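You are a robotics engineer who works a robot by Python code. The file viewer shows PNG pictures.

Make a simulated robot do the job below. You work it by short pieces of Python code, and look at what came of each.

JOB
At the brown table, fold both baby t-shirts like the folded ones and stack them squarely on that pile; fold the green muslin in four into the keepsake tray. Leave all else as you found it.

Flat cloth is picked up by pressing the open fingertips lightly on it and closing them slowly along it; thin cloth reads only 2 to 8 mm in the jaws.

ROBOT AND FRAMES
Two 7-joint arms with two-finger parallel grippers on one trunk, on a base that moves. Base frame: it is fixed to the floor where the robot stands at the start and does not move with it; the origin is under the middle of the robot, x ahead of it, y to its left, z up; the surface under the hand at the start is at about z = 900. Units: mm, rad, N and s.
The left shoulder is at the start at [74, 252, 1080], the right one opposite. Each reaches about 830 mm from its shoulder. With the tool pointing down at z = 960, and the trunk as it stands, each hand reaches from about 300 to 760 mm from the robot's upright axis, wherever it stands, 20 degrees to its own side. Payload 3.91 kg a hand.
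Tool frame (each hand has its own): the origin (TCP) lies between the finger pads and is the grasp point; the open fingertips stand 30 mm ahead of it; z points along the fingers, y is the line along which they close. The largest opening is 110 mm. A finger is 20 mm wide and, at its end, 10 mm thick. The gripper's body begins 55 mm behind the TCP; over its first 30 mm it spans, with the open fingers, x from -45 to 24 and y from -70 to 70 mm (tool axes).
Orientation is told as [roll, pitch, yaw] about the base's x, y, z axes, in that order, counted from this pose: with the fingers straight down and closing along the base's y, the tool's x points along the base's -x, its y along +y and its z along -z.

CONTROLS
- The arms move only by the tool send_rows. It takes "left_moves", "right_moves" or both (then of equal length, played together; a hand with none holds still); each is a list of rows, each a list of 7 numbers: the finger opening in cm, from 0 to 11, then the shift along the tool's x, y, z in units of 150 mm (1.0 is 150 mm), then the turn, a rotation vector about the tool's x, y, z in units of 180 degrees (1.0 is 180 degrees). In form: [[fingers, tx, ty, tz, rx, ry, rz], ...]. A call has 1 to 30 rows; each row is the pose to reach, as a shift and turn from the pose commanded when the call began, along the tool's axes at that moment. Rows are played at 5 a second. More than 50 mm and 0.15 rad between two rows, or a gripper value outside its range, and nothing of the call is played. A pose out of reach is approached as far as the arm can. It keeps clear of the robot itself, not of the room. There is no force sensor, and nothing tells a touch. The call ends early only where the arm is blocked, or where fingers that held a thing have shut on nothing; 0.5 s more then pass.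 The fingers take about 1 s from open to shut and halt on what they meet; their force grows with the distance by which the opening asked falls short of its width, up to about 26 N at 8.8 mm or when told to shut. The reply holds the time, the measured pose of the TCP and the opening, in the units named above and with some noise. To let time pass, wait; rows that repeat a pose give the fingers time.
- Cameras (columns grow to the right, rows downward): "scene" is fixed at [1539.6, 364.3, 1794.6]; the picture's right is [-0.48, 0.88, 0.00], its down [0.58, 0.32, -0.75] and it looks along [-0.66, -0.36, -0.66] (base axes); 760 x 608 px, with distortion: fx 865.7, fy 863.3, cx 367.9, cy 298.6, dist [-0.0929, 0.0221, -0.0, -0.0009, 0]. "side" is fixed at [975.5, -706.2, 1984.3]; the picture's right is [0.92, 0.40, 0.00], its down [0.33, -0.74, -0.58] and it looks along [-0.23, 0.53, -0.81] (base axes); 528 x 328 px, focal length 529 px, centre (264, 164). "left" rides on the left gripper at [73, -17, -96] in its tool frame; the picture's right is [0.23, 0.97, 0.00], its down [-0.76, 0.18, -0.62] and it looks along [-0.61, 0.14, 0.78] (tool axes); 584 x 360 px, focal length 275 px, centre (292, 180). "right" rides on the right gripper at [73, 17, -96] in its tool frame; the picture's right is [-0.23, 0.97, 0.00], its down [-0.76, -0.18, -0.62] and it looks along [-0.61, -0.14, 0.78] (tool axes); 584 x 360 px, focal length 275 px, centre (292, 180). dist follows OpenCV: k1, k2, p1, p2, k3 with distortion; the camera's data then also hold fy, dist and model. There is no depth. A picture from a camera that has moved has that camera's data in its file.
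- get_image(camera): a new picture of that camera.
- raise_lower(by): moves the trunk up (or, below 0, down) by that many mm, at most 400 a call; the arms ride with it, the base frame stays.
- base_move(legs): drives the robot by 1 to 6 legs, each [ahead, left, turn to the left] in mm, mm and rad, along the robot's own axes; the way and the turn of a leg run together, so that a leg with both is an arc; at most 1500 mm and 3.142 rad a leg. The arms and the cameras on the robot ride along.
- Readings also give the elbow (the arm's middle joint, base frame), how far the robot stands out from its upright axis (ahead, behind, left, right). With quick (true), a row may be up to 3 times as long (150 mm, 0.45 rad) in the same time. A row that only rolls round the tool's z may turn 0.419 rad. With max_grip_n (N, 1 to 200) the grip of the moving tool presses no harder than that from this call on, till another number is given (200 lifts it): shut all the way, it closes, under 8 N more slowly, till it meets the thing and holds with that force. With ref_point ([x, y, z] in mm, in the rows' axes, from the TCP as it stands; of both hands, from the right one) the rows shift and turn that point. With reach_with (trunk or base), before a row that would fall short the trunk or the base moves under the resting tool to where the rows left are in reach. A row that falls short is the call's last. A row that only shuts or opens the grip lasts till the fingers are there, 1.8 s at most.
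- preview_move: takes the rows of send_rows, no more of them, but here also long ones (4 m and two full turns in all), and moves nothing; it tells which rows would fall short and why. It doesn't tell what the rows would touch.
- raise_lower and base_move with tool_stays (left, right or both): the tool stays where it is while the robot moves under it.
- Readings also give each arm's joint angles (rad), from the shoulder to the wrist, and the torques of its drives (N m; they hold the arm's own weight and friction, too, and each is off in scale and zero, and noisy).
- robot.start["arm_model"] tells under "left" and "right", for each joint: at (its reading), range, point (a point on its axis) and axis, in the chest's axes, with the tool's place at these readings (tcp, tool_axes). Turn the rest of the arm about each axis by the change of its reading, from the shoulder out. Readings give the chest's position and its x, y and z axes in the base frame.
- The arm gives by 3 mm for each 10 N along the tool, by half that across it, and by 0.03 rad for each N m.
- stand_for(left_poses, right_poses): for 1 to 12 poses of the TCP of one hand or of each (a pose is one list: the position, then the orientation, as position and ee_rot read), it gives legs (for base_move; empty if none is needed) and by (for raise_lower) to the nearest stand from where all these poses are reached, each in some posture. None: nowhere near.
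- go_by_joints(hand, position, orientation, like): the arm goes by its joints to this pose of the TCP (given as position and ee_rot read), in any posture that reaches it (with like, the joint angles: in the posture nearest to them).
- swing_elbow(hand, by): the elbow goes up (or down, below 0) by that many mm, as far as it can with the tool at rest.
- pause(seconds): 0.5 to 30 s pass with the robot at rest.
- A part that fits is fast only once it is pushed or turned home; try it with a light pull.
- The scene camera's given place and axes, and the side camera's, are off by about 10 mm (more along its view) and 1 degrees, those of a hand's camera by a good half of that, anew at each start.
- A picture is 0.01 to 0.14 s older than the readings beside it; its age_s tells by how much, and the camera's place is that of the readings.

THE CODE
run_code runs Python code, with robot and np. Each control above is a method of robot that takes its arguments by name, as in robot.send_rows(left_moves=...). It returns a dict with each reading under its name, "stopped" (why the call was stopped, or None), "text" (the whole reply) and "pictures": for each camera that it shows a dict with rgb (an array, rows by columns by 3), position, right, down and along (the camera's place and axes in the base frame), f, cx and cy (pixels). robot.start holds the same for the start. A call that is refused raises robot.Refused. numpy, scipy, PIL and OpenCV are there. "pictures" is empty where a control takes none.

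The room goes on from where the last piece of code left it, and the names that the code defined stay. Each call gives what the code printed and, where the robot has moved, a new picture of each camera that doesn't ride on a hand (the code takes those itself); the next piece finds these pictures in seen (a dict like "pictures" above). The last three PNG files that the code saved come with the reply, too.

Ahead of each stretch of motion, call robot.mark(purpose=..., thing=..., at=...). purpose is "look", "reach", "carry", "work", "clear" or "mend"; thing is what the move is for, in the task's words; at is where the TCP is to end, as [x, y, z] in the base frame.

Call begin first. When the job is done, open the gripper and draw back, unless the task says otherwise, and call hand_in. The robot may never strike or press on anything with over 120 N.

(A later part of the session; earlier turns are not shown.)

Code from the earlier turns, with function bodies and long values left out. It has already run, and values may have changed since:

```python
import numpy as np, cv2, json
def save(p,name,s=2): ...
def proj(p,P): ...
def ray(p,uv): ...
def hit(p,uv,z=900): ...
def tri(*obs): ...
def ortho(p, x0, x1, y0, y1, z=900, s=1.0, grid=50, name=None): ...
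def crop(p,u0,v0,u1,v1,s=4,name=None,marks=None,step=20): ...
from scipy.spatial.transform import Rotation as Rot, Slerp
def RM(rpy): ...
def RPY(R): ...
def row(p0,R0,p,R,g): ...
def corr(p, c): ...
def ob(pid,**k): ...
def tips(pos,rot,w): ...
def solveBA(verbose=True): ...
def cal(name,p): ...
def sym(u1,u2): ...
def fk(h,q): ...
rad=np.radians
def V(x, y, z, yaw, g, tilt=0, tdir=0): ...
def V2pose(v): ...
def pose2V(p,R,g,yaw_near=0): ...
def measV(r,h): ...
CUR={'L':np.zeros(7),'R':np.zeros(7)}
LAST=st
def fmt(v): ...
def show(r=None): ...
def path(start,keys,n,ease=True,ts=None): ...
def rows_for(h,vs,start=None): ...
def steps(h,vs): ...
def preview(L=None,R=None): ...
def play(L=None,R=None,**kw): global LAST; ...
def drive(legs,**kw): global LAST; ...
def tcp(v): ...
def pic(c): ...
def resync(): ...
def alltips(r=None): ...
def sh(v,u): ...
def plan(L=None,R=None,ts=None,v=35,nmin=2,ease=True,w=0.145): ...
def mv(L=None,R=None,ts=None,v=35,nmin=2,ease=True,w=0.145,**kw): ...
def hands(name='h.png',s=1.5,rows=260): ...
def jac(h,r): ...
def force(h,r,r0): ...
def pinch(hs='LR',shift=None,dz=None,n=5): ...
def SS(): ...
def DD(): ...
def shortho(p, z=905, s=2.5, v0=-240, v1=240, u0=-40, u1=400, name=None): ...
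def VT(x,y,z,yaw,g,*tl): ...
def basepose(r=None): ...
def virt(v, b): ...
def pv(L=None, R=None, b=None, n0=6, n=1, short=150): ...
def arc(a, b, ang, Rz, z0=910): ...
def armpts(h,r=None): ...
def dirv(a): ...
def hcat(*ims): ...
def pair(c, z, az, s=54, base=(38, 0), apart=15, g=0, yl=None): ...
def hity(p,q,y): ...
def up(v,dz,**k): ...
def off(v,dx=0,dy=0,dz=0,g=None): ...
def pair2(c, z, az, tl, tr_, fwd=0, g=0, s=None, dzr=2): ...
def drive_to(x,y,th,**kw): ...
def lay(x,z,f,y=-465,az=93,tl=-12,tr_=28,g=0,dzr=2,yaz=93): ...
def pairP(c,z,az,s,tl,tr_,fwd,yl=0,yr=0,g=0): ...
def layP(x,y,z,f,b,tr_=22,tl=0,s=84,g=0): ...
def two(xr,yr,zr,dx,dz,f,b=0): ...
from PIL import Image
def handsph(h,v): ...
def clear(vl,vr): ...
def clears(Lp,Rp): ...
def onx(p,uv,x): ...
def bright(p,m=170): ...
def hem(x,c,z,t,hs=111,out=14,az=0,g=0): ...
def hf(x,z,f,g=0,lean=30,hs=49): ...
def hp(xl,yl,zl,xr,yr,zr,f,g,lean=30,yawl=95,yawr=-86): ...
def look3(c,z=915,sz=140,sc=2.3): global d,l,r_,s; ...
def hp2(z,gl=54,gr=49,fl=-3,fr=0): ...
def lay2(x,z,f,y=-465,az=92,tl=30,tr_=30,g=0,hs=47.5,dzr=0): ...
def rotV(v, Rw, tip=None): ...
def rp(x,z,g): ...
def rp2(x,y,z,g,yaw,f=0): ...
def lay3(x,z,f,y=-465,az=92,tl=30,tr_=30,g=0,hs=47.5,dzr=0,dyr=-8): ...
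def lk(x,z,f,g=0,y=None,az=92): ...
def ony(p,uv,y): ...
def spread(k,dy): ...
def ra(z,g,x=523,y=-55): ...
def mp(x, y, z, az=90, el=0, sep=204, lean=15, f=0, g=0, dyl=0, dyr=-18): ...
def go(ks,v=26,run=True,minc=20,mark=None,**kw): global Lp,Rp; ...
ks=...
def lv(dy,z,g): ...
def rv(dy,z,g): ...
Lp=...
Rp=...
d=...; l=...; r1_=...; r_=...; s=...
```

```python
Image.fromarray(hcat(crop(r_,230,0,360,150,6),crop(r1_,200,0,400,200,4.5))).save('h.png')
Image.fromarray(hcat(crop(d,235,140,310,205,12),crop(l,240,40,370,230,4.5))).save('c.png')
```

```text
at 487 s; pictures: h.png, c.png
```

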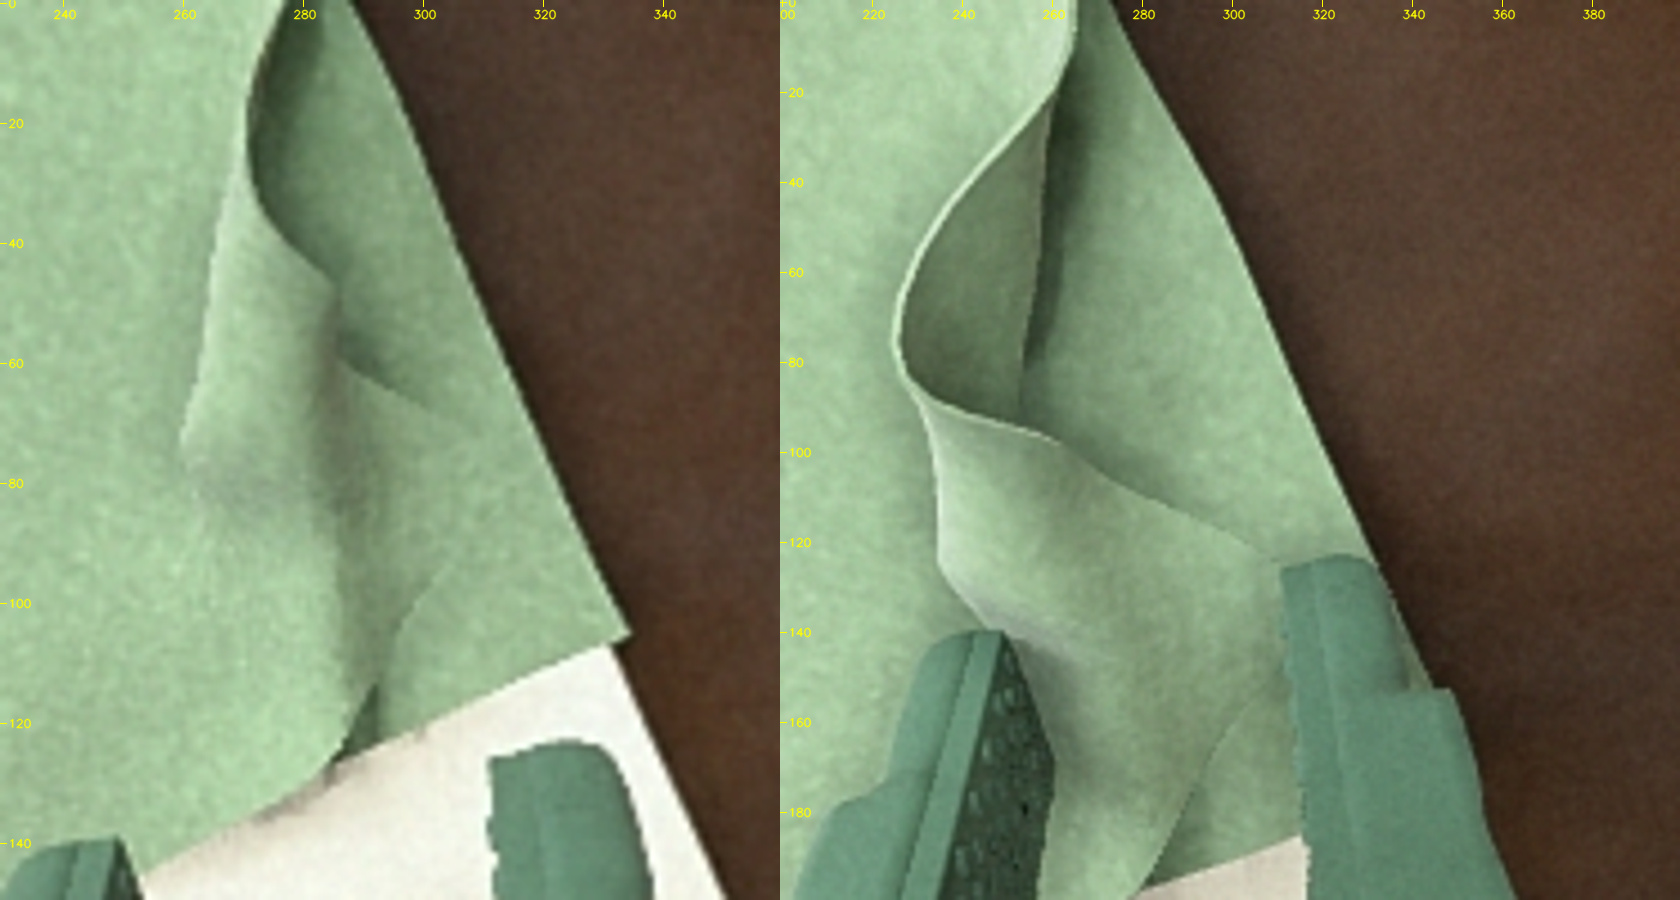

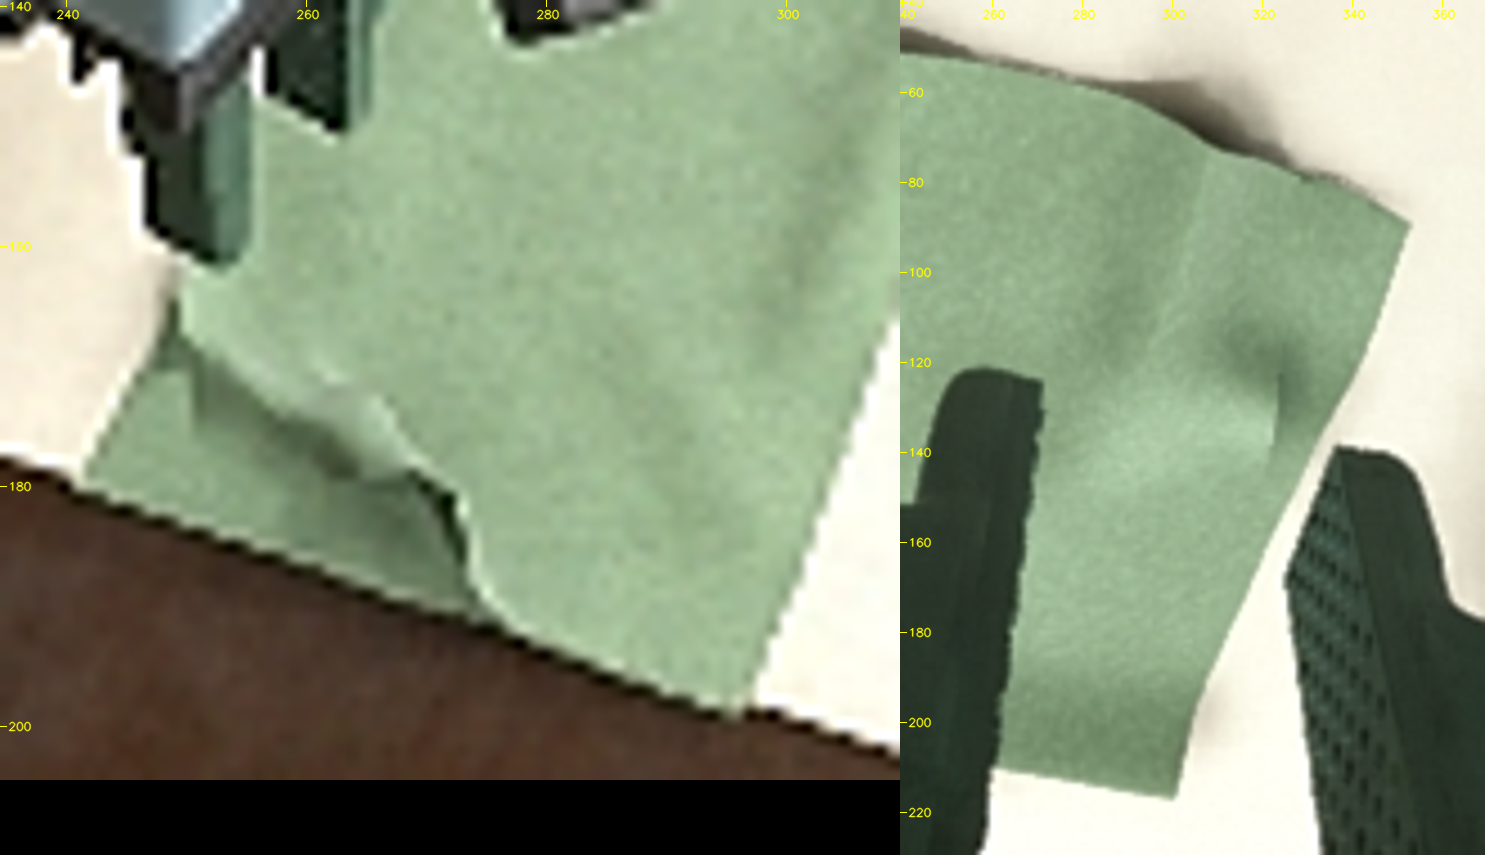

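```python
def xp(x,y,z,sep=110,ll=9,lr=8,g=0,fy=0,az=0,dzl=2):
    u=dirv(az)*sep/2; Rw=Rot.from_rotvec(rad(fy)*np.array([*dirv(az),0])).as_matrix()
    a=VT(x-u[0],y-u[1],z+dzl,az,g,(ll,az)); b=VT(x+u[0],y+u[1],z,az-180,g,(lr,az+180))
    return rotV(a,Rw),rotV(b,Rw)
print(V2pose(xp(700,0,950,fy=20)[0])[1][:,2])
for ll,lr in ((6,6),(9,8),(12,8),(12,12),(16,8),(20,4)):
    print(ll,lr,clear(*xp(713,-37,910,ll=ll,lr=lr,g=36)))
for b in ([123,37,0],[180,0,0],[200,-40,0],[230,-90,0]):
    K=[xp(713,-37,z,ll=12,lr=8,g=36) for z in (990,905)]+[xp(700,0,1050,ll=12,lr=8),xp(670,40,1190,ll=12,lr=8)]
    print(b,pv([k[0] for k in K],[k[1] for k in K],b=b,n0=6,n=3,short=260))
```

```text
[ 0.15643447  0.33780931 -0.92812345]
6 6 38.0
9 8 47.0
12 8 52.0
12 12 60.0
16 8 60.0
20 4 60.0
[123, 37, 0] left hand would fall short: row 6, 12 (row 6: the arm would meet the other arm; short by 14.0 mm and 0.017 rad; another posture of the arm reaches the last pose; with reach_with the robot looks for a place from which the rows are in reach)
 | right hand would fall short: row 11, 12, 13, 14, 15 (row 11: the arm would meet the other arm; short by 15.0 mm and 0.0 rad; no clear posture reaches the last pose from here; it does with the base 100.0 mm ahead and 0.0 to the left and the trunk moved by 150.0
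[180, 0, 0] right hand would fall short: row 14, 15 (row 14: the arm would meet the robot's body; short by 50.0 mm and 0.0 rad; no clear posture reaches the last pose from here; it does with the base 100.0 mm ahead and 0.0 to the left; it does with the tool turned by [0.3
[200, -40, 0] left hand would fall short: row 15 (row 15: the arm would meet the robot's body; short by 34.0 mm and 0.0 rad; the last pose is in reach with the trunk moved by 50.0 mm; with reach_with the robot looks for a place from which the rows are in reach)
 | right hand would fall short: row 13, 14, 15 (row 13: the arm would meet the robot's body; short by 37.0 mm and 0.0 rad; no clear posture reaches the last pose from here; it does with the base 71.0 mm ahead and 71.0 to the left; with reach_with the robot looks 
[230, -90, 0] left hand would fall short: row 14, 15 (row 14: the arm would meet the robot's body; short by 9.0 mm and 0.0 rad; the last pose is in reach with the trunk moved by 50.0 mm; with reach_with the robot looks for a place from which the rows are in reach)
 | right hand would fall short: row 12, 13, 14, 15 (row 12: the arm would meet the robot's body; short by 39.0 mm and 0.0 rad; no clear posture reaches the last pose from here; it does with the base 71.0 mm ahead and 71.0 to the left; with reach_with the robot lo
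at 487 s; pictures: scene, side
```

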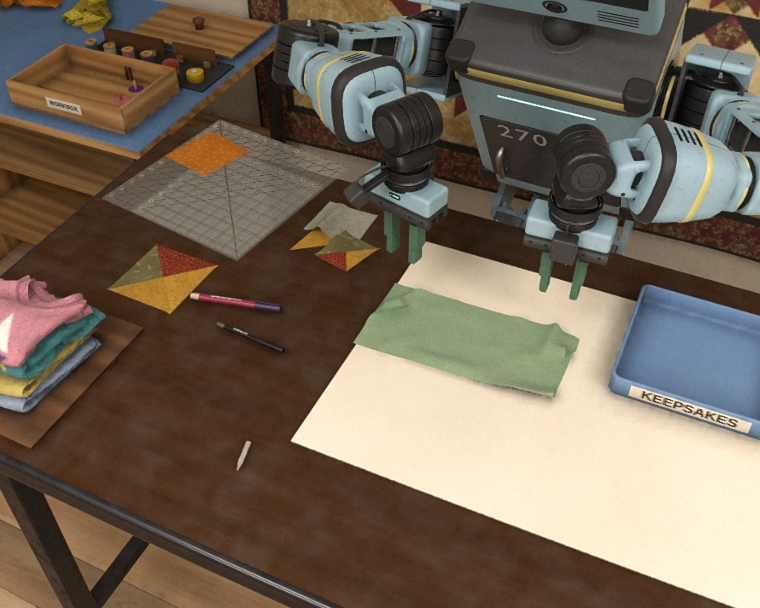

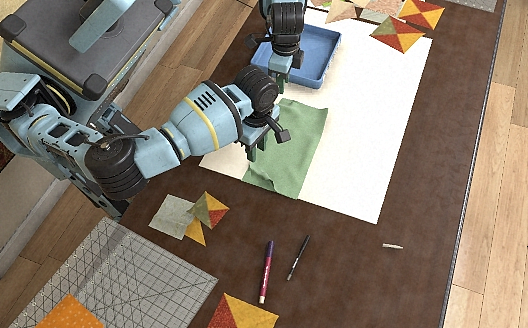

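```python
def test(K,b,dz=0,n=2,short=170):
    t=pv([off(k[0],0,0,-dz) for k in K],[off(k[1],0,0,-dz) for k in K],b=b,n0=5,n=n,short=short)
    return t.replace('\n','')
K1=[xp(713,-37,z,ll=12,lr=6,g=36) for z in (990,905)]+[xp(705,-10,1050,ll=12,lr=6),xp(690,0,1200,ll=12,lr=6)]
for b in ([180,0,0],[200,-30,0]):
  for dz in (80,140):
    print('pick',b,dz,test(K1,b,dz))
K2=[xp(600,335,1200,ll=12,lr=6),xp(600,360,1145,ll=12,lr=6),xp(600,440,1060,ll=12,lr=6,fy=6),xp(600,500,1000,ll=12,lr=6,fy=10),xp(600,430,980,ll=12,lr=6,fy=4),xp(600,390,910,ll=12,lr=6)]
for b in ([110,335,0],[110,370,0],[140,370,0],[110,400,0]):
  for dz in (80,140):
    print('tray',b,dz,test(K2,b,dz))
```

```text
pick [180, 0, 0] 80 every row is in reach
pick [180, 0, 0] 140 every row is in reach
pick [200, -30, 0] 80 every row is in reach
pick [200, -30, 0] 140 every row is in reach
tray [110, 335, 0] 80 right hand would fall short: row 10, 11 (row 10: the arm would meet the robot's body; short by 30.0 mm and 0.017 rad; another posture of the arm reaches the last pose; wi
tray [110, 335, 0] 140 right hand would fall short: row 11 (row 11: the arm would meet the robot's body; short by 39.0 mm and 0.035 rad; another posture of the arm reaches the last pose; with r
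tray [110, 370, 0] 80 every row is in reach
tray [110, 370, 0] 140 every row is in reach
tray [140, 370, 0] 80 every row is in reach
tray [140, 370, 0] 140 every row is in reach
tray [110, 400, 0] 80 every row is in reach
tray [110, 400, 0] 140 every row is in reach
at 487 s; pictures: scene, side
```

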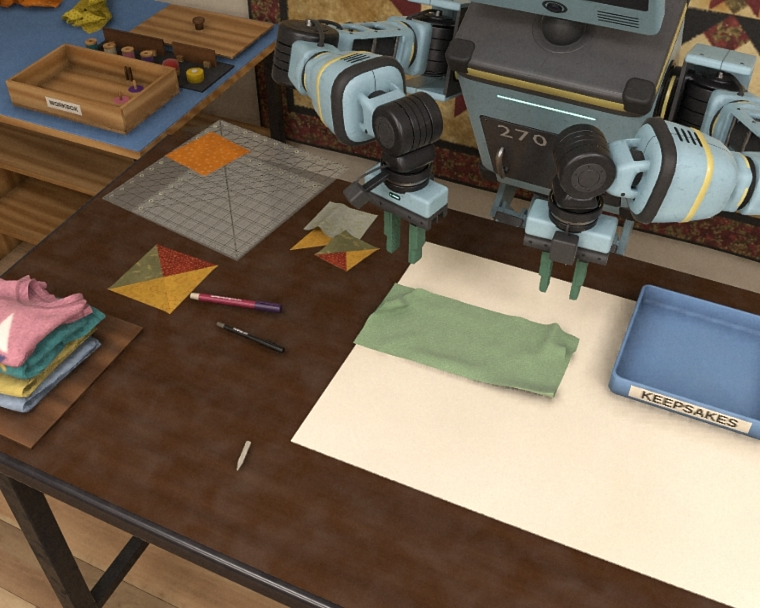

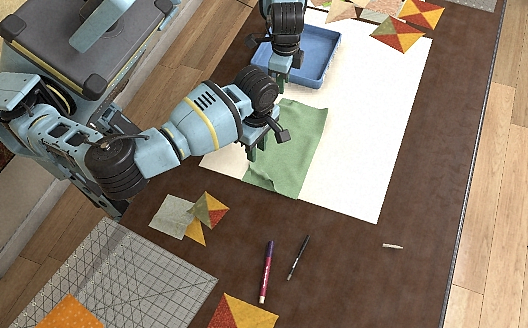

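```python
robot.mark(purpose='reach',thing='green muslin: the end of the folded strip',at=[657,-37,946])
drive_to(188,-8,0); show()
T=xp(712.5,-36.5,915,sep=111,ll=11,lr=6,g=36,az=1,dzl=3)
ks=[(V(672,30,985,3,34,8,0),V(760,-62,980,-184,34,4,181)),xp(712.5,-36,950,sep=111,ll=11,lr=6,g=36,az=1,dzl=3),T]
go(ks,v=26,run=False)
```

```text
t 488.9 stopped None base [187.0, -7.7, -0.001] chest [246.0, -7.6, 1087.8]
  L tip(716.7,143.3,990.0) yaw 4.6 tilt 1.0@-152 g 31.8 err [0. 0. 0.] q [2.38, 0.56, -1.55, 1.62, -1.32, 1.72, -1.98] tq [19.21, -1.62, 8.27, -1.49, -0.02, 0.25, -0.08]
  R tip(740.5,-88.0,989.5) yaw -192.2 tilt 0.1@-102 g 29.7 err [0. 0. 0.] q [2.43, 0.34, -1.64, 1.42, -1.28, 1.66, 1.29] tq [18.17, 1.01, 8.81, -1.65, 0.18, 0.04, 0.01]
rows 14 clear 9.0 sep 111 220
L max step [2.5122e+01 2.2000e-02]
R max step [11.296  0.038]
every row is in reach
at 489 s; pictures: scene, side
```

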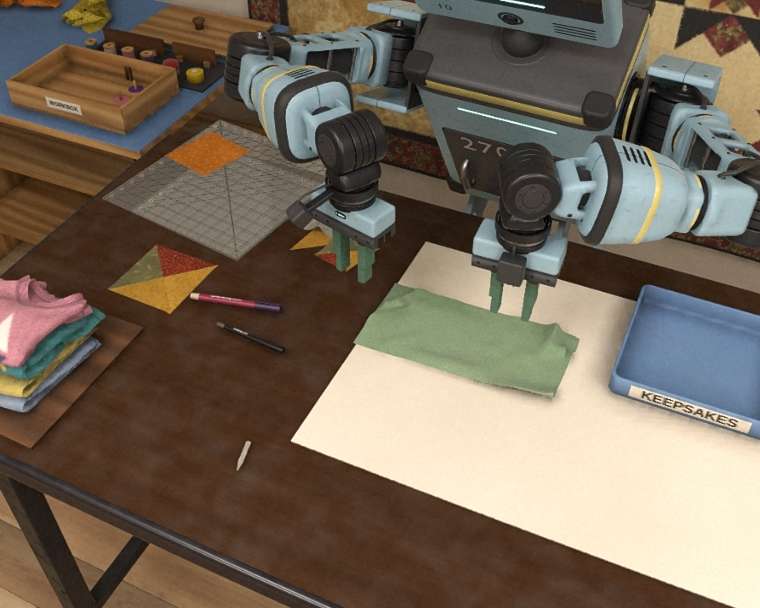

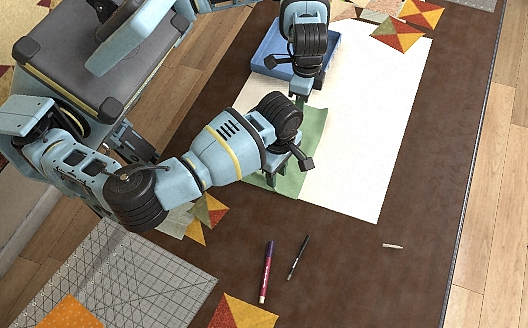

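```python
ks=[(V(658,60,985,2,34,11,0),V(768,-68,982,-184,34,6,181)),xp(712.5,-36,950,sep=114,ll=11,lr=6,g=36,az=1,dzl=3),T]
if go(ks,v=26,ts=[0,1,2,2.45],minc=35,mark=('reach','green muslin: the end of the folded strip')):
    s=pic('scene');d=pic('side');l,r_=hands('h.png',rows=260)
    Image.fromarray(hcat(ortho(l,610,730,-95,25,z=903,s=6,grid=10),ortho(r_,700,820,-95,25,z=903,s=6,grid=10))).save('o.png')
```

```text
rows 16 clear 48.0 sep 111 226
L max step [24.869  0.037]
R max step [10.412  0.031]
every row is in reach
t 492.6 stopped None base [187.3, -7.9, -0.001] chest [245.1, -7.4, 1089.0]
  L tip(655.1,-37.6,920.1) yaw 1.0 tilt 10.3@0 g 34.9 err [-1.9 -0.1  2.1] q [2.33, 0.16, -1.63, 1.75, -1.54, 1.52, -1.54] tq [18.48, 0.3, 8.81, -0.93, -0.25, 0.14, 0.0]
  R tip(767.5,-35.3,915.4) yaw -178.9 tilt 5.9@-179 g 35.7 err [-0.5  0.3  0.4] q [2.27, 0.13, -1.66, 1.11, -1.32, 1.64, 0.96] tq [19.77, 0.63, 7.63, -0.85, 0.28, 0.06, 0.04]
at 493 s; pictures: scene, side, h.png, o.png
```

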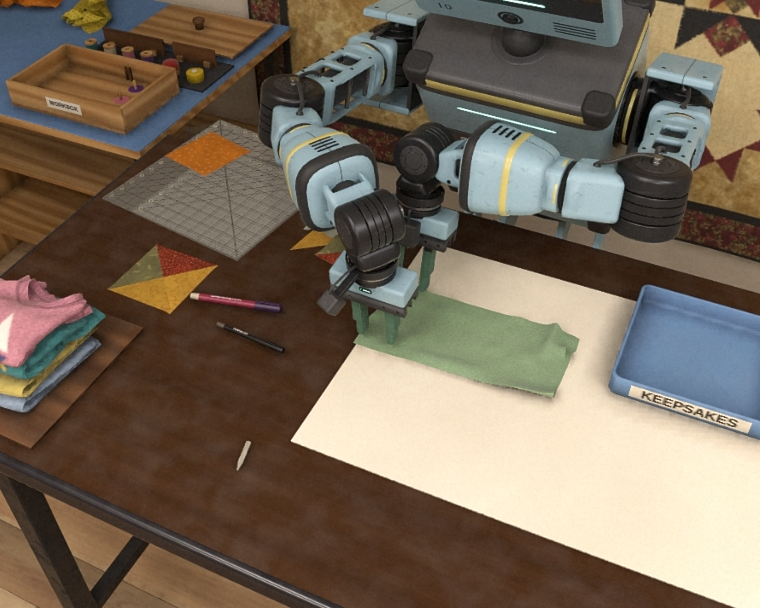

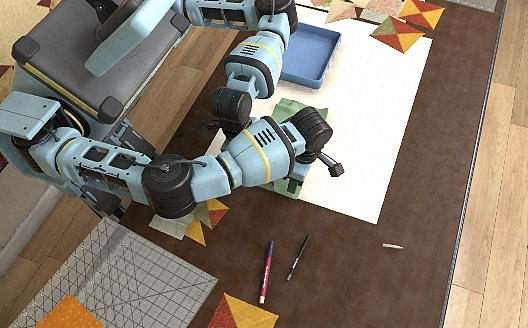

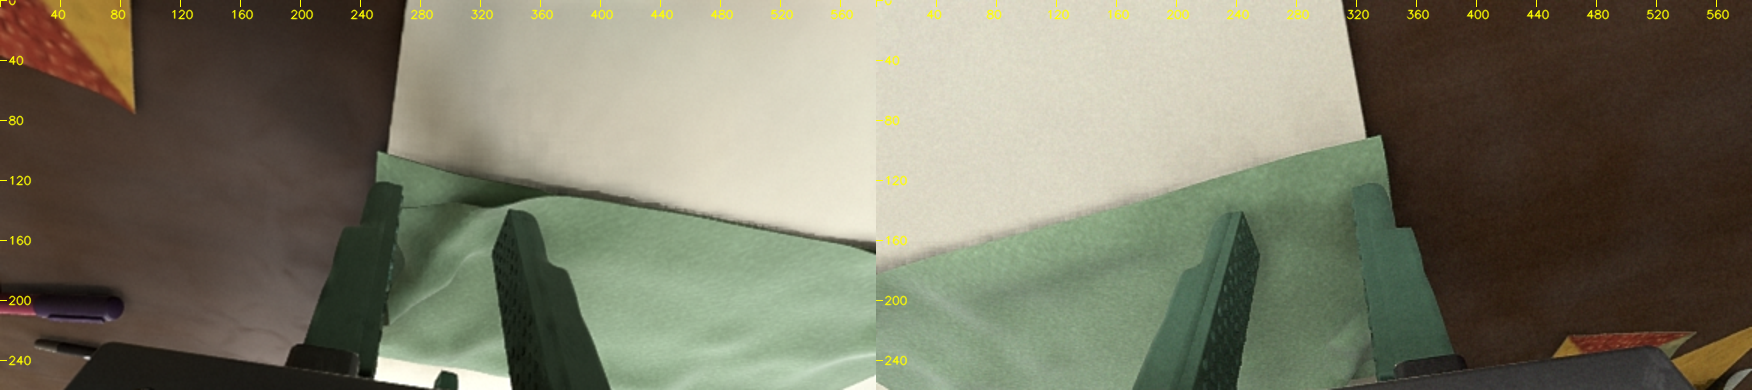

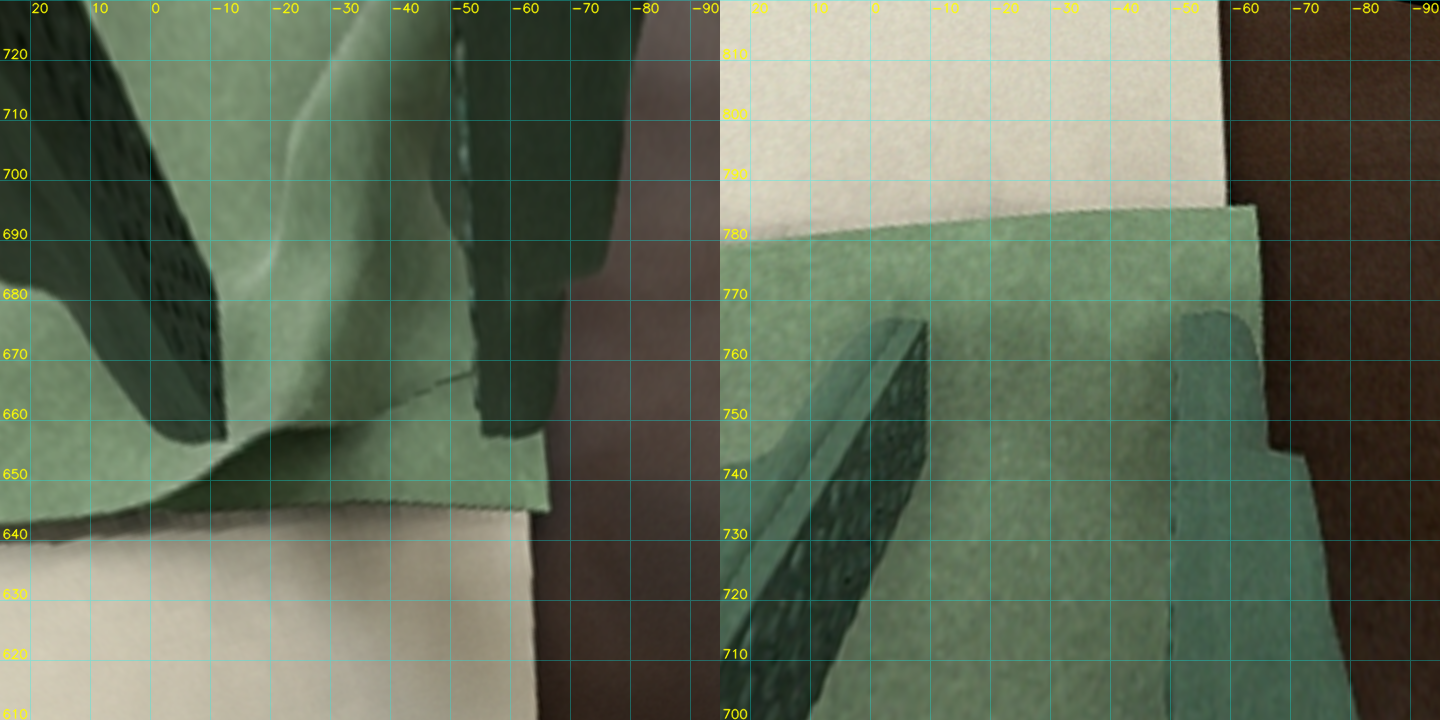

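```python
r0=LAST
Lp=[off(CUR['L'],5,0,-5),off(CUR['L'],7,0.5,-11),off(CUR['L'],7,0.5,-16)]
Rp=[off(CUR['R'],1,0,-5),off(CUR['R'],2,0,-11),off(CUR['R'],2,0,-16)]
print(clears(Lp,Rp))
play(Lp,Rp);show(); print(force('L',LAST,r0),force('R',LAST,r0))
l1,r1_=pic('left'),pic('right')
if force('L',LAST,r0)[2]>3 and force('R',LAST,r0)[2]>3:
    pinch('LR',n=7);show()
l,r_=hands('h.png',rows=260)
Image.fromarray(hcat(crop(l1,220,80,380,200,3),crop(l,220,80,380,200,3),crop(r1_,200,70,360,190,3),crop(r_,200,70,360,190,3))).save('o.png')
```

```text
[44.0, 43.0, 43.0]
t 493.6 stopped None base [187.3, -7.9, -0.001] chest [244.7, -7.5, 1089.1]
  L tip(662.2,-38.1,906.6) yaw 1.0 tilt 10.4@0 g 34.9 err [-1.8 -1.1  4.6] q [2.31, 0.16, -1.65, 1.74, -1.57, 1.5, -1.55] tq [15.91, 0.04, 8.33, -0.64, 0.02, -0.11, -0.01]
  R tip(769.1,-35.2,902.1) yaw -178.9 tilt 5.8@-179 g 35.8 err [-0.9  0.4  3.1] q [2.25, 0.13, -1.67, 1.1, -1.33, 1.62, 0.95] tq [17.53, 0.27, 6.7, -0.59, 0.24, -0.01, 0.09]
[0.1 1.3 4.6] [ 0.1 -0.5  4.2]
t 501.5 stopped None base [187.3, -7.9, -0.001] chest [244.6, -7.4, 1089.0]
  L tip(662.0,-37.0,906.1) yaw 1.1 tilt 10.2@-1 g 2.0 err [-2.  -0.1  4.1] q [2.31, 0.16, -1.65, 1.74, -1.57, 1.5, -1.55] tq [16.87, -0.54, 7.29, -0.6, -0.17, 0.01, 0.0]
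  R tip(768.8,-35.6,902.1) yaw -178.8 tilt 5.8@-177 g 4.1 err [-1.2 -0.1  3.1] q [2.25, 0.12, -1.67, 1.1, -1.33, 1.62, 0.95] tq [17.01, 0.83, 6.23, -0.66, 0.25, -0.15, 0.01]
at 502 s; pictures: scene, side, h.png, o.png
```

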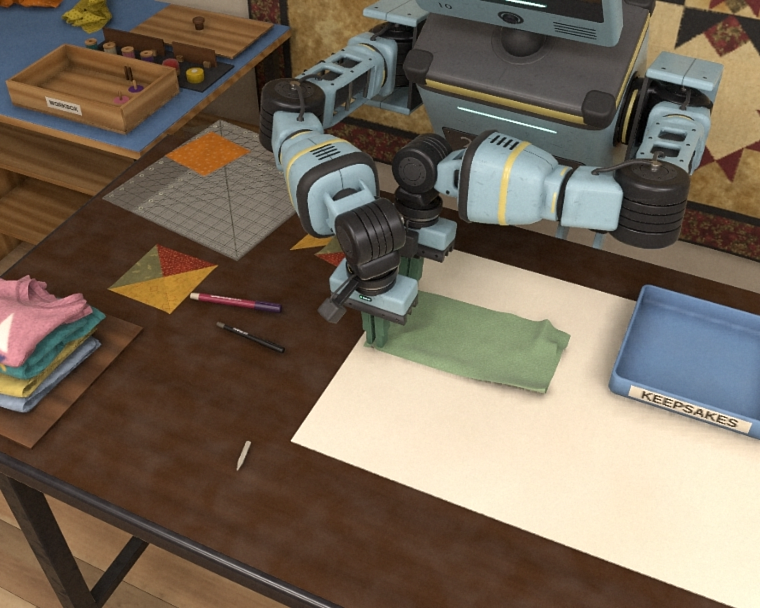

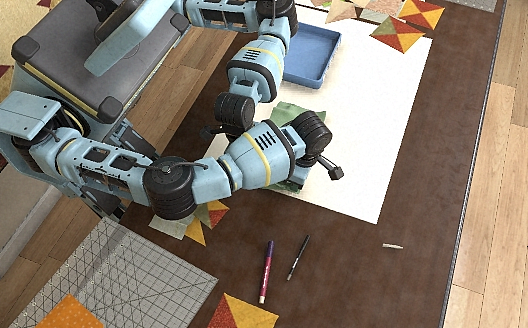

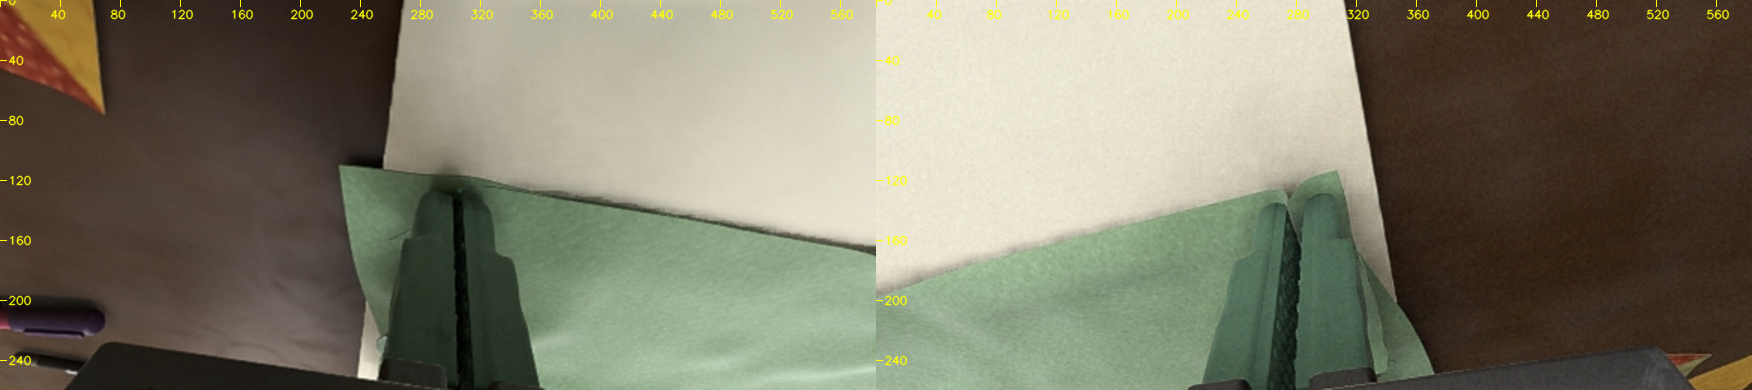

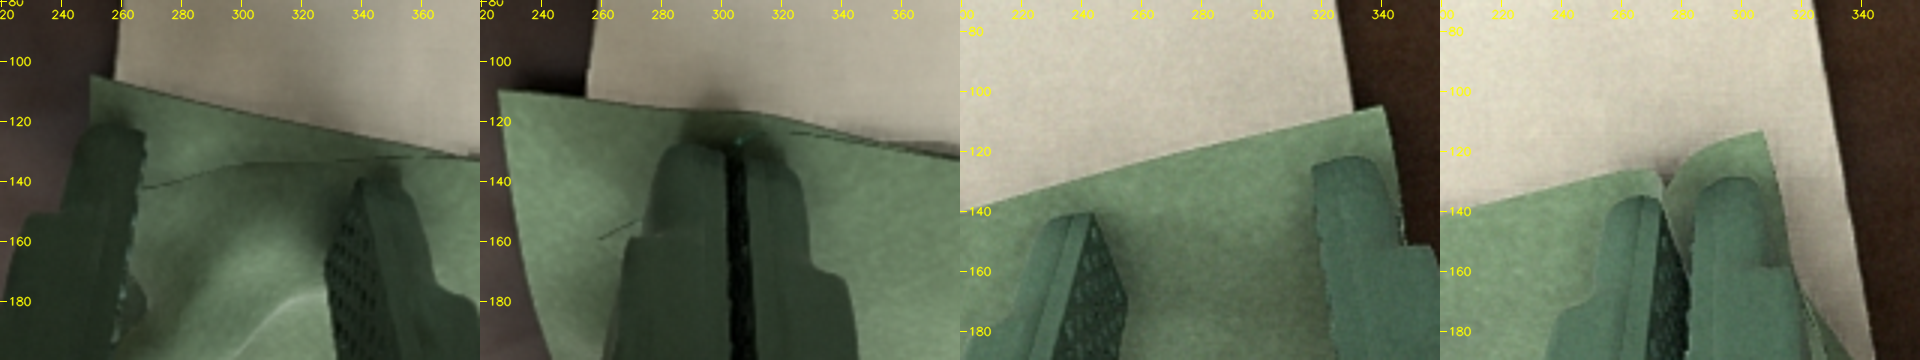

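```python
print(hit(l,(226,110),902))
def lq(y,z,g,t=1.7,x=664.5): return VT(x,y,z,1,g,(11,1),(t,91))
Lp=[lq(-41,905,13,0.5),lq(-48,908,26,1),lq(-53.5,908,38),lq(-53.5,903,38),lq(-53.5,899.5,38)]
robot.mark(purpose='mend',thing='green muslin: take both layers at the near corner',at=tcp(Lp[-1]))
play(Lp,None);show(); print(force('L',LAST,r0))
l1=pic('left')
play([lq(-51.5,899.5,34),lq(-49.5,899.5,30),lq(-47.5,899.5,26)],None);show()
l2=pic('left')
Image.fromarray(hcat(crop(l1,200,70,400,220,4.5),crop(l2,200,70,400,220,4.5))).save('o.png')
```

```text
[652.34038616 -76.93822406 902.        ]
t 502.8 stopped None base [187.3, -7.9, -0.001] chest [244.7, -7.4, 1088.9]
  L tip(662.8,-54.7,905.7) yaw 0.9 tilt 10.7@8 g 37.9 err [-1.7 -1.2  6.2] q [2.31, 0.09, -1.65, 1.67, -1.57, 1.52, -1.55] tq [15.82, -1.01, 6.54, -0.85, 0.02, -0.14, 0.03]
  R tip(768.7,-35.6,902.2) yaw -178.8 tilt 5.8@-177 g 4.1 err [-1.3 -0.1  3.2] q [2.25, 0.12, -1.67, 1.1, -1.33, 1.62, 0.95] tq [16.66, 0.52, 6.8, -0.9, 0.29, -0.12, 0.03]
[-0.8  2.3  7.6]
t 503.8 stopped None base [187.3, -7.9, -0.001] chest [244.7, -7.6, 1088.8]
  L tip(662.1,-49.7,905.9) yaw 1.0 tilt 10.6@8 g 25.8 err [-2.4 -2.2  6.4] q [2.31, 0.11, -1.65, 1.69, -1.57, 1.52, -1.55] tq [15.03, 0.63, 6.27, -0.26, -0.05, 0.43, -0.02]
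  R tip(768.7,-35.6,902.0) yaw -178.8 tilt 5.7@-178 g 4.1 err [-1.3 -0.1  3. ] q [2.25, 0.12, -1.67, 1.1, -1.33, 1.62, 0.95] tq [17.16, 0.72, 6.36, -0.5, 0.24, -0.02, 0.07]
at 504 s; pictures: scene, side, o.png
```

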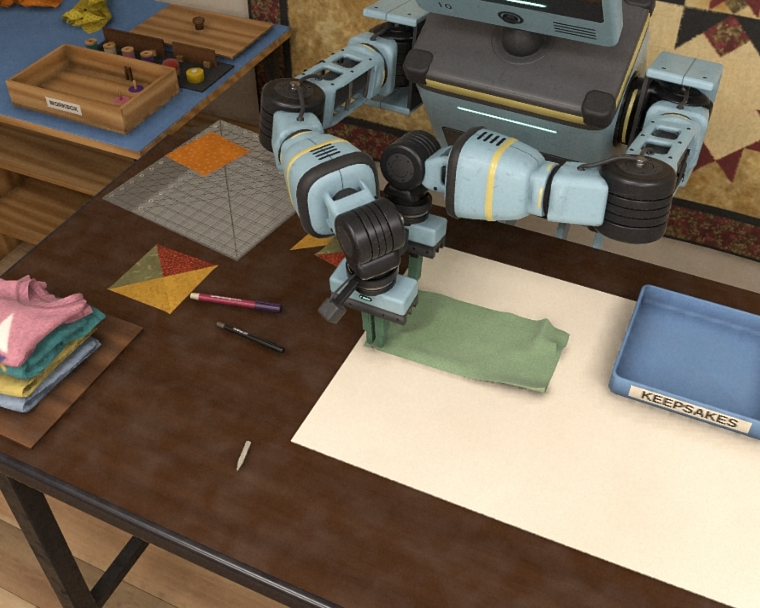

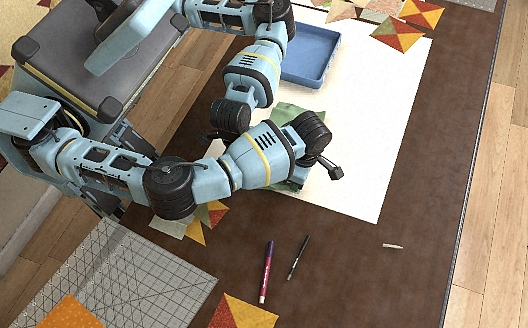

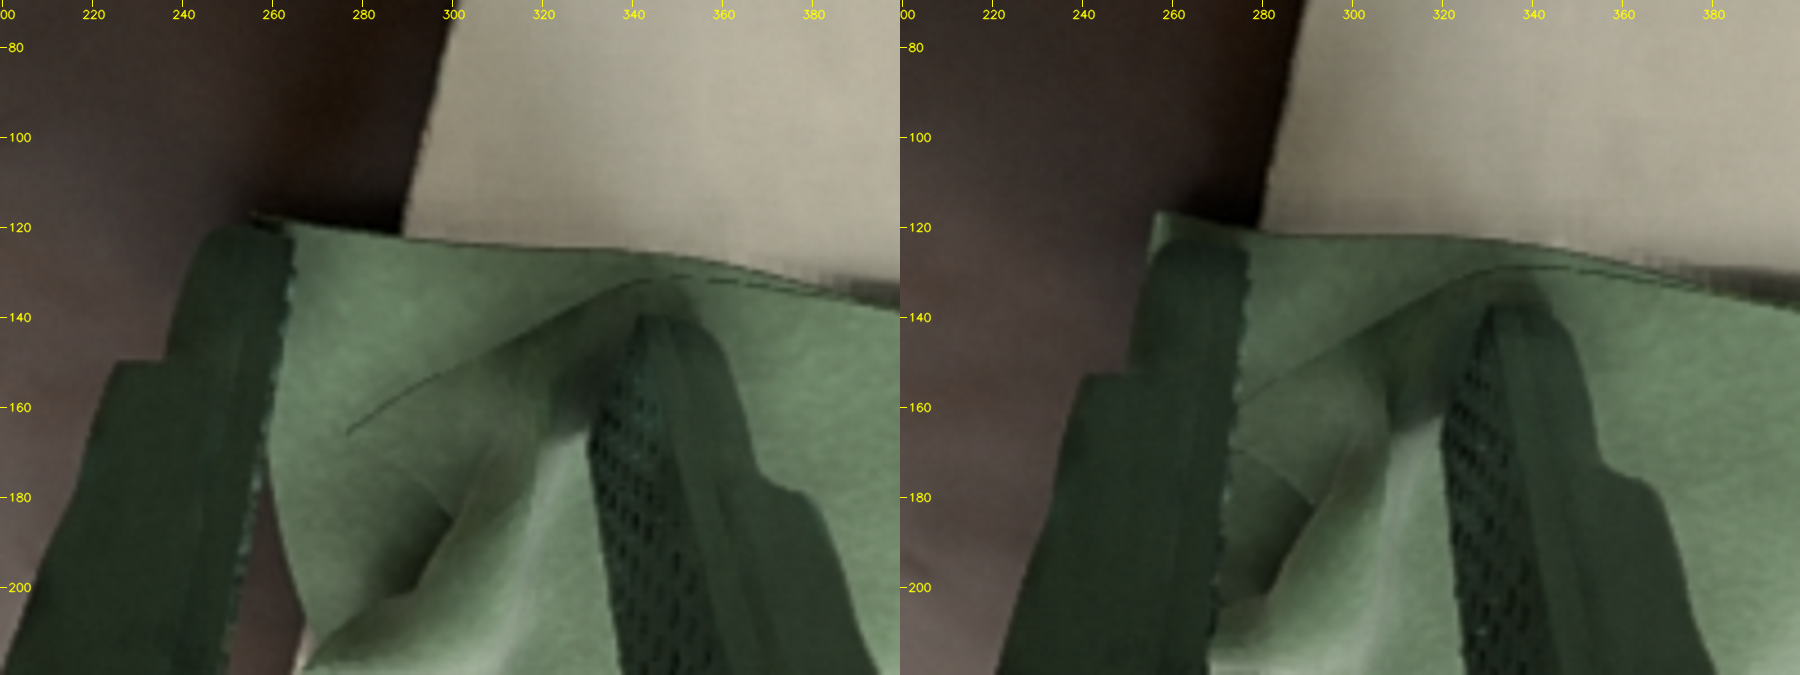

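```python
play([lq(-48,900,26,3.2),lq(-45,900,33,4.5),lq(-41.5,900,40,4.5)],None);show(); print(force('L',LAST,r0))
m=measV(LAST,'L'); tl_=np.degrees(m[3]); print(m, 'lateral tilt',tl_)
print('h_out',m[2]-(m[6]/2+8)*np.sin(m[3]),'inner edge',m[2]+(m[6]/2)*np.sin(m[3]))
l1=pic('left')
Image.fromarray(hcat(crop(l2,200,70,400,220,4.5),crop(l1,200,70,400,220,4.5))).save('o.png')
```

```text
t 504.7 stopped None base [187.3, -7.9, -0.001] chest [244.8, -7.9, 1088.8]
  L tip(662.3,-44.7,905.3) yaw 1.1 tilt 10.7@21 g 40.7 err [-2.2 -3.2  5.3] q [2.32, 0.1, -1.66, 1.67, -1.55, 1.55, -1.56] tq [15.72, 1.93, 5.97, -0.51, -0.01, 1.19, -0.01]
  R tip(768.7,-35.6,902.2) yaw -178.8 tilt 5.8@-178 g 4.1 err [-1.3 -0.1  3.2] q [2.25, 0.12, -1.67, 1.1, -1.33, 1.62, 0.95] tq [16.91, 1.06, 6.29, -0.56, 0.13, 0.05, 0.03]
[ 0.6 -5.6  6.1]
[ 6.62314655e+02 -4.47081125e+01  9.05323912e+02  6.67854803e-02
 -1.74840808e-01  1.96484964e-02  4.07000000e+01] lateral tilt 3.8265261519750147
h_out 903.4319508925859 inner edge 906.681986501202
at 505 s; pictures: scene, side, o.png
```

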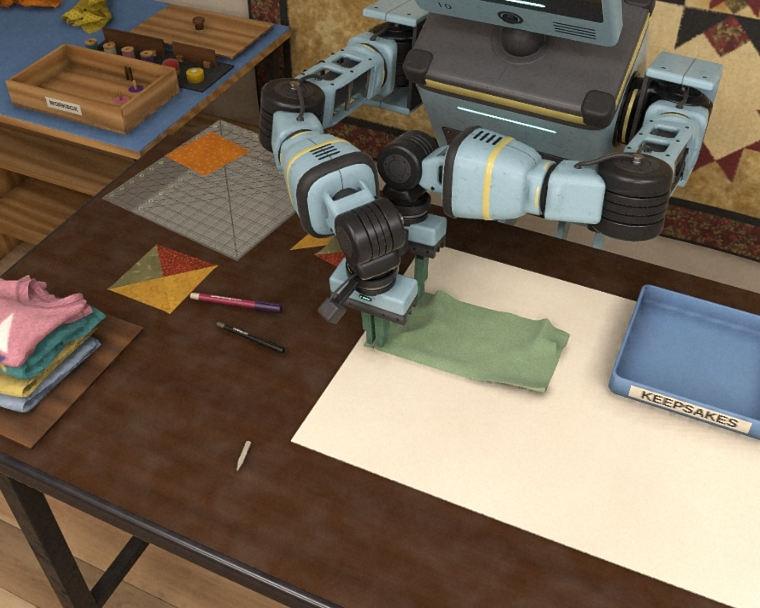

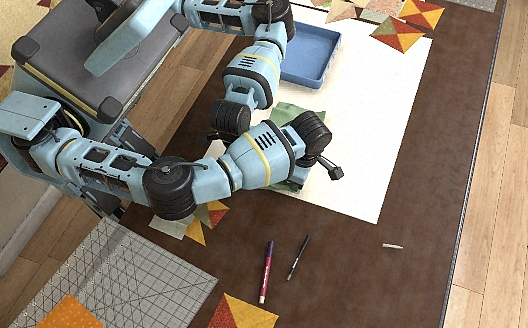

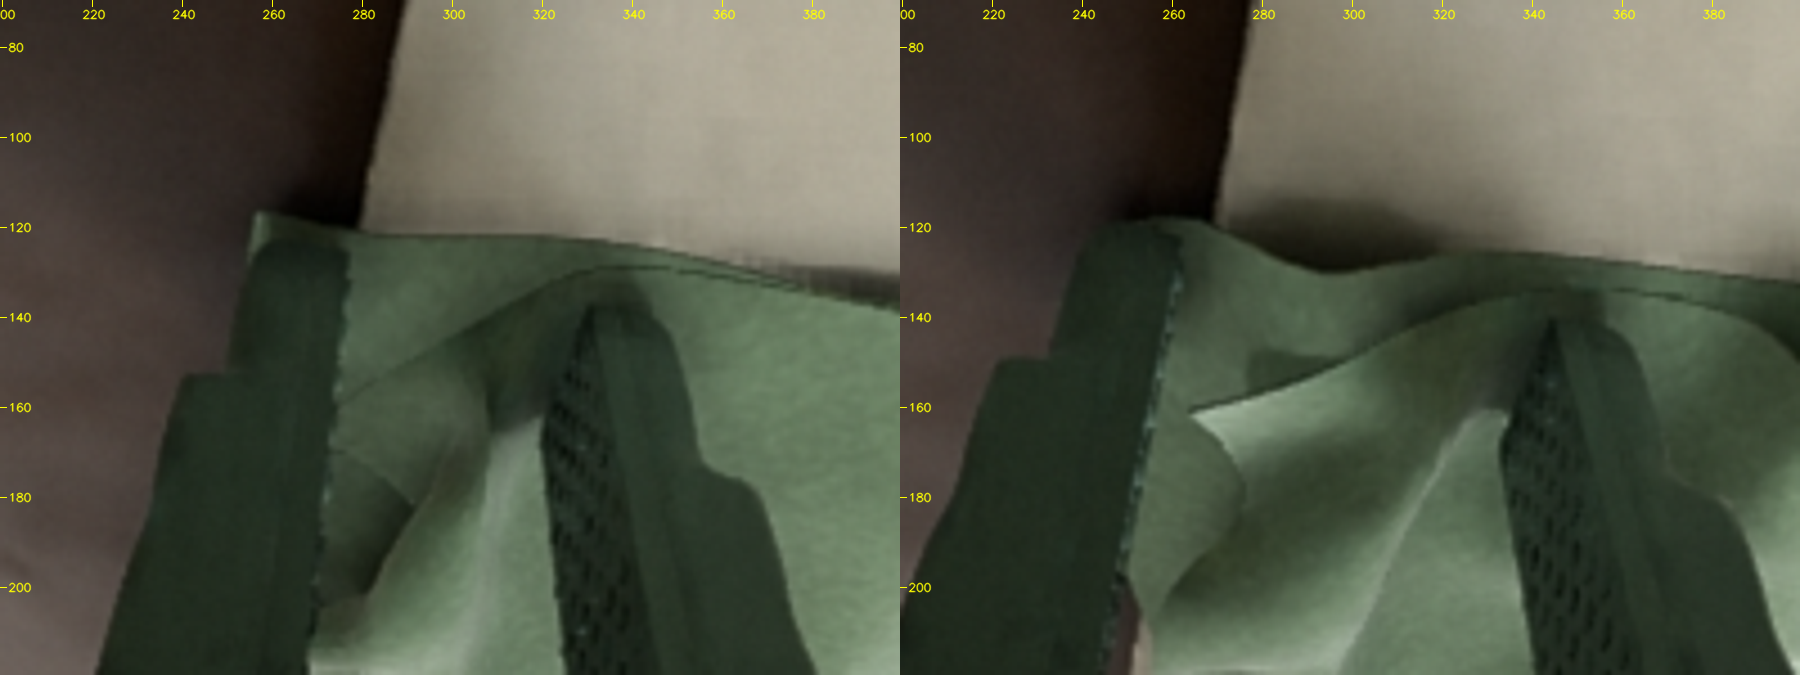

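```python
Lp=[lq(-41,900,36,4.2),lq(-40.5,900,32,4),lq(-40,900,28,3.8),lq(-39.5,900,24,3.6),lq(-39,900,20,3.4),lq(-38.5,900,16,3.2),lq(-38,900,13,3),lq(-37,900,0,3),lq(-37,900,0,3),lq(-37,900,0,3)]
play(Lp,None);show()
l,r_=hands('h.png',rows=260)
crop(l,200,70,400,220,4.5,'o.png');
```

```text
t 507.1 stopped None base [187.3, -7.9, -0.001] chest [244.8, -7.6, 1088.8]
  L tip(662.3,-38.8,906.0) yaw 1.2 tilt 10.6@15 g 11.1 err [-2.2 -1.8  6. ] q [2.31, 0.13, -1.66, 1.7, -1.56, 1.54, -1.55] tq [17.01, -0.2, 6.22, -1.01, -0.07, 0.48, 0.01]
  R tip(768.6,-35.4,902.2) yaw -178.8 tilt 5.8@-178 g 3.9 err [-1.4  0.1  3.2] q [2.25, 0.12, -1.67, 1.1, -1.33, 1.62, 0.95] tq [17.31, 0.57, 6.54, -0.73, 0.14, 0.0, 0.09]
at 507 s; pictures: scene, side, h.png, o.png
```

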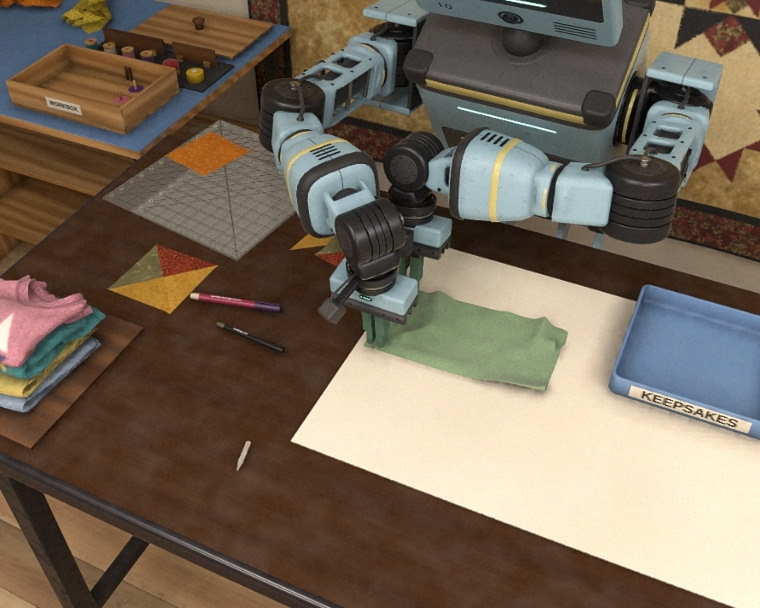

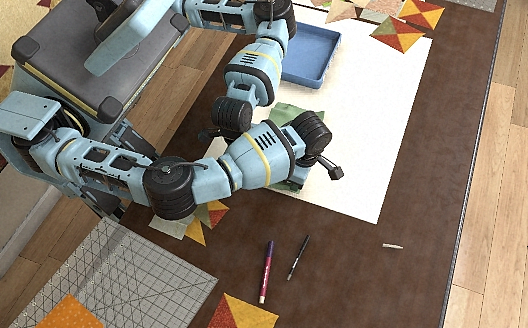

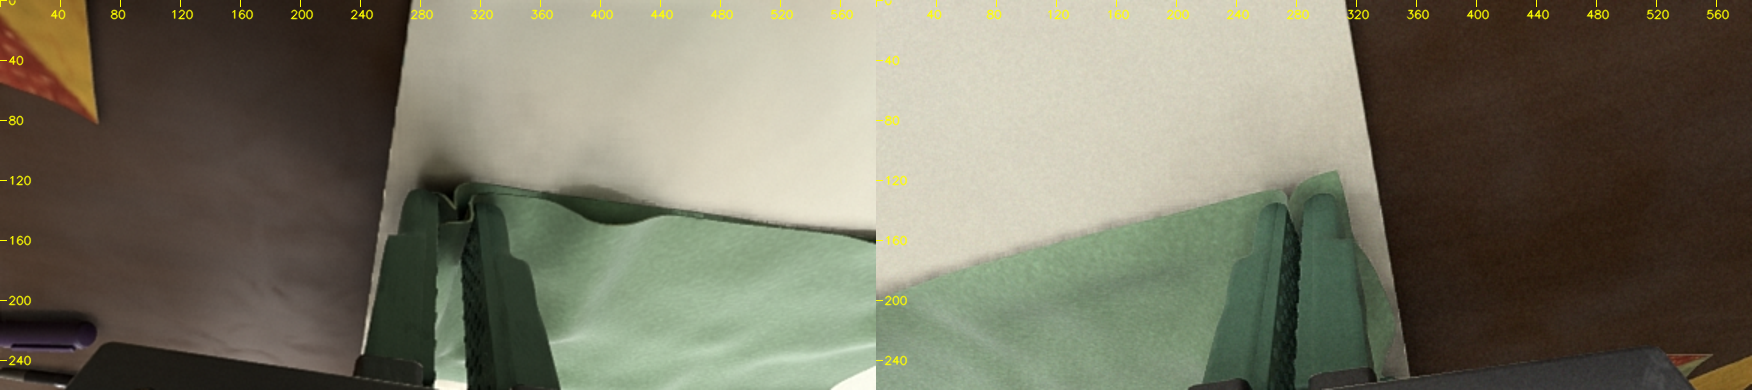

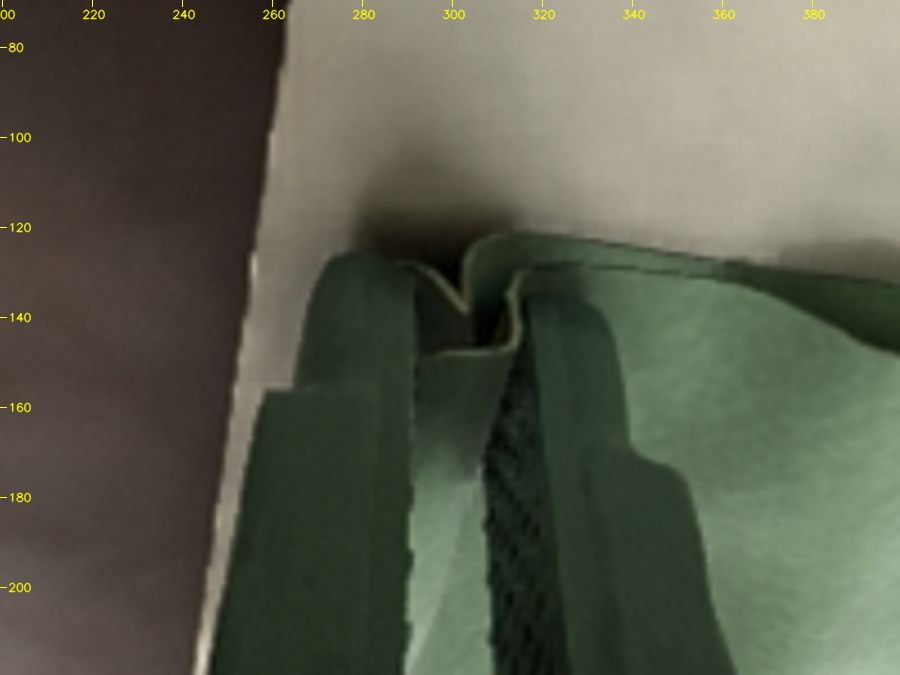

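```python
play([lq(-37,902,0,2.5),lq(-37,903.5,0,2),lq(-37,903.5,0,2),lq(-37,903.5,0,2)],None);show()
l,r_=hands('h.png',rows=260)
crop(l,200,70,400,220,4.5,'o.png');
```

```text
t 508.2 stopped None base [187.3, -7.9, -0.001] chest [245.0, -7.5, 1088.8]
  L tip(662.1,-37.4,906.6) yaw 1.1 tilt 10.5@10 g 11.1 err [-2.4 -0.4  3.1] q [2.31, 0.14, -1.65, 1.72, -1.57, 1.52, -1.55] tq [18.91, -0.12, 8.27, -1.33, -0.28, 0.22, 0.01]
  R tip(768.7,-35.3,902.2) yaw -178.8 tilt 5.8@-178 g 3.9 err [-1.3  0.2  3.2] q [2.25, 0.12, -1.67, 1.1, -1.33, 1.62, 0.95] tq [17.26, 0.51, 6.36, -1.18, 0.09, -0.06, 0.03]
at 508 s; pictures: scene, side, h.png, o.png
```

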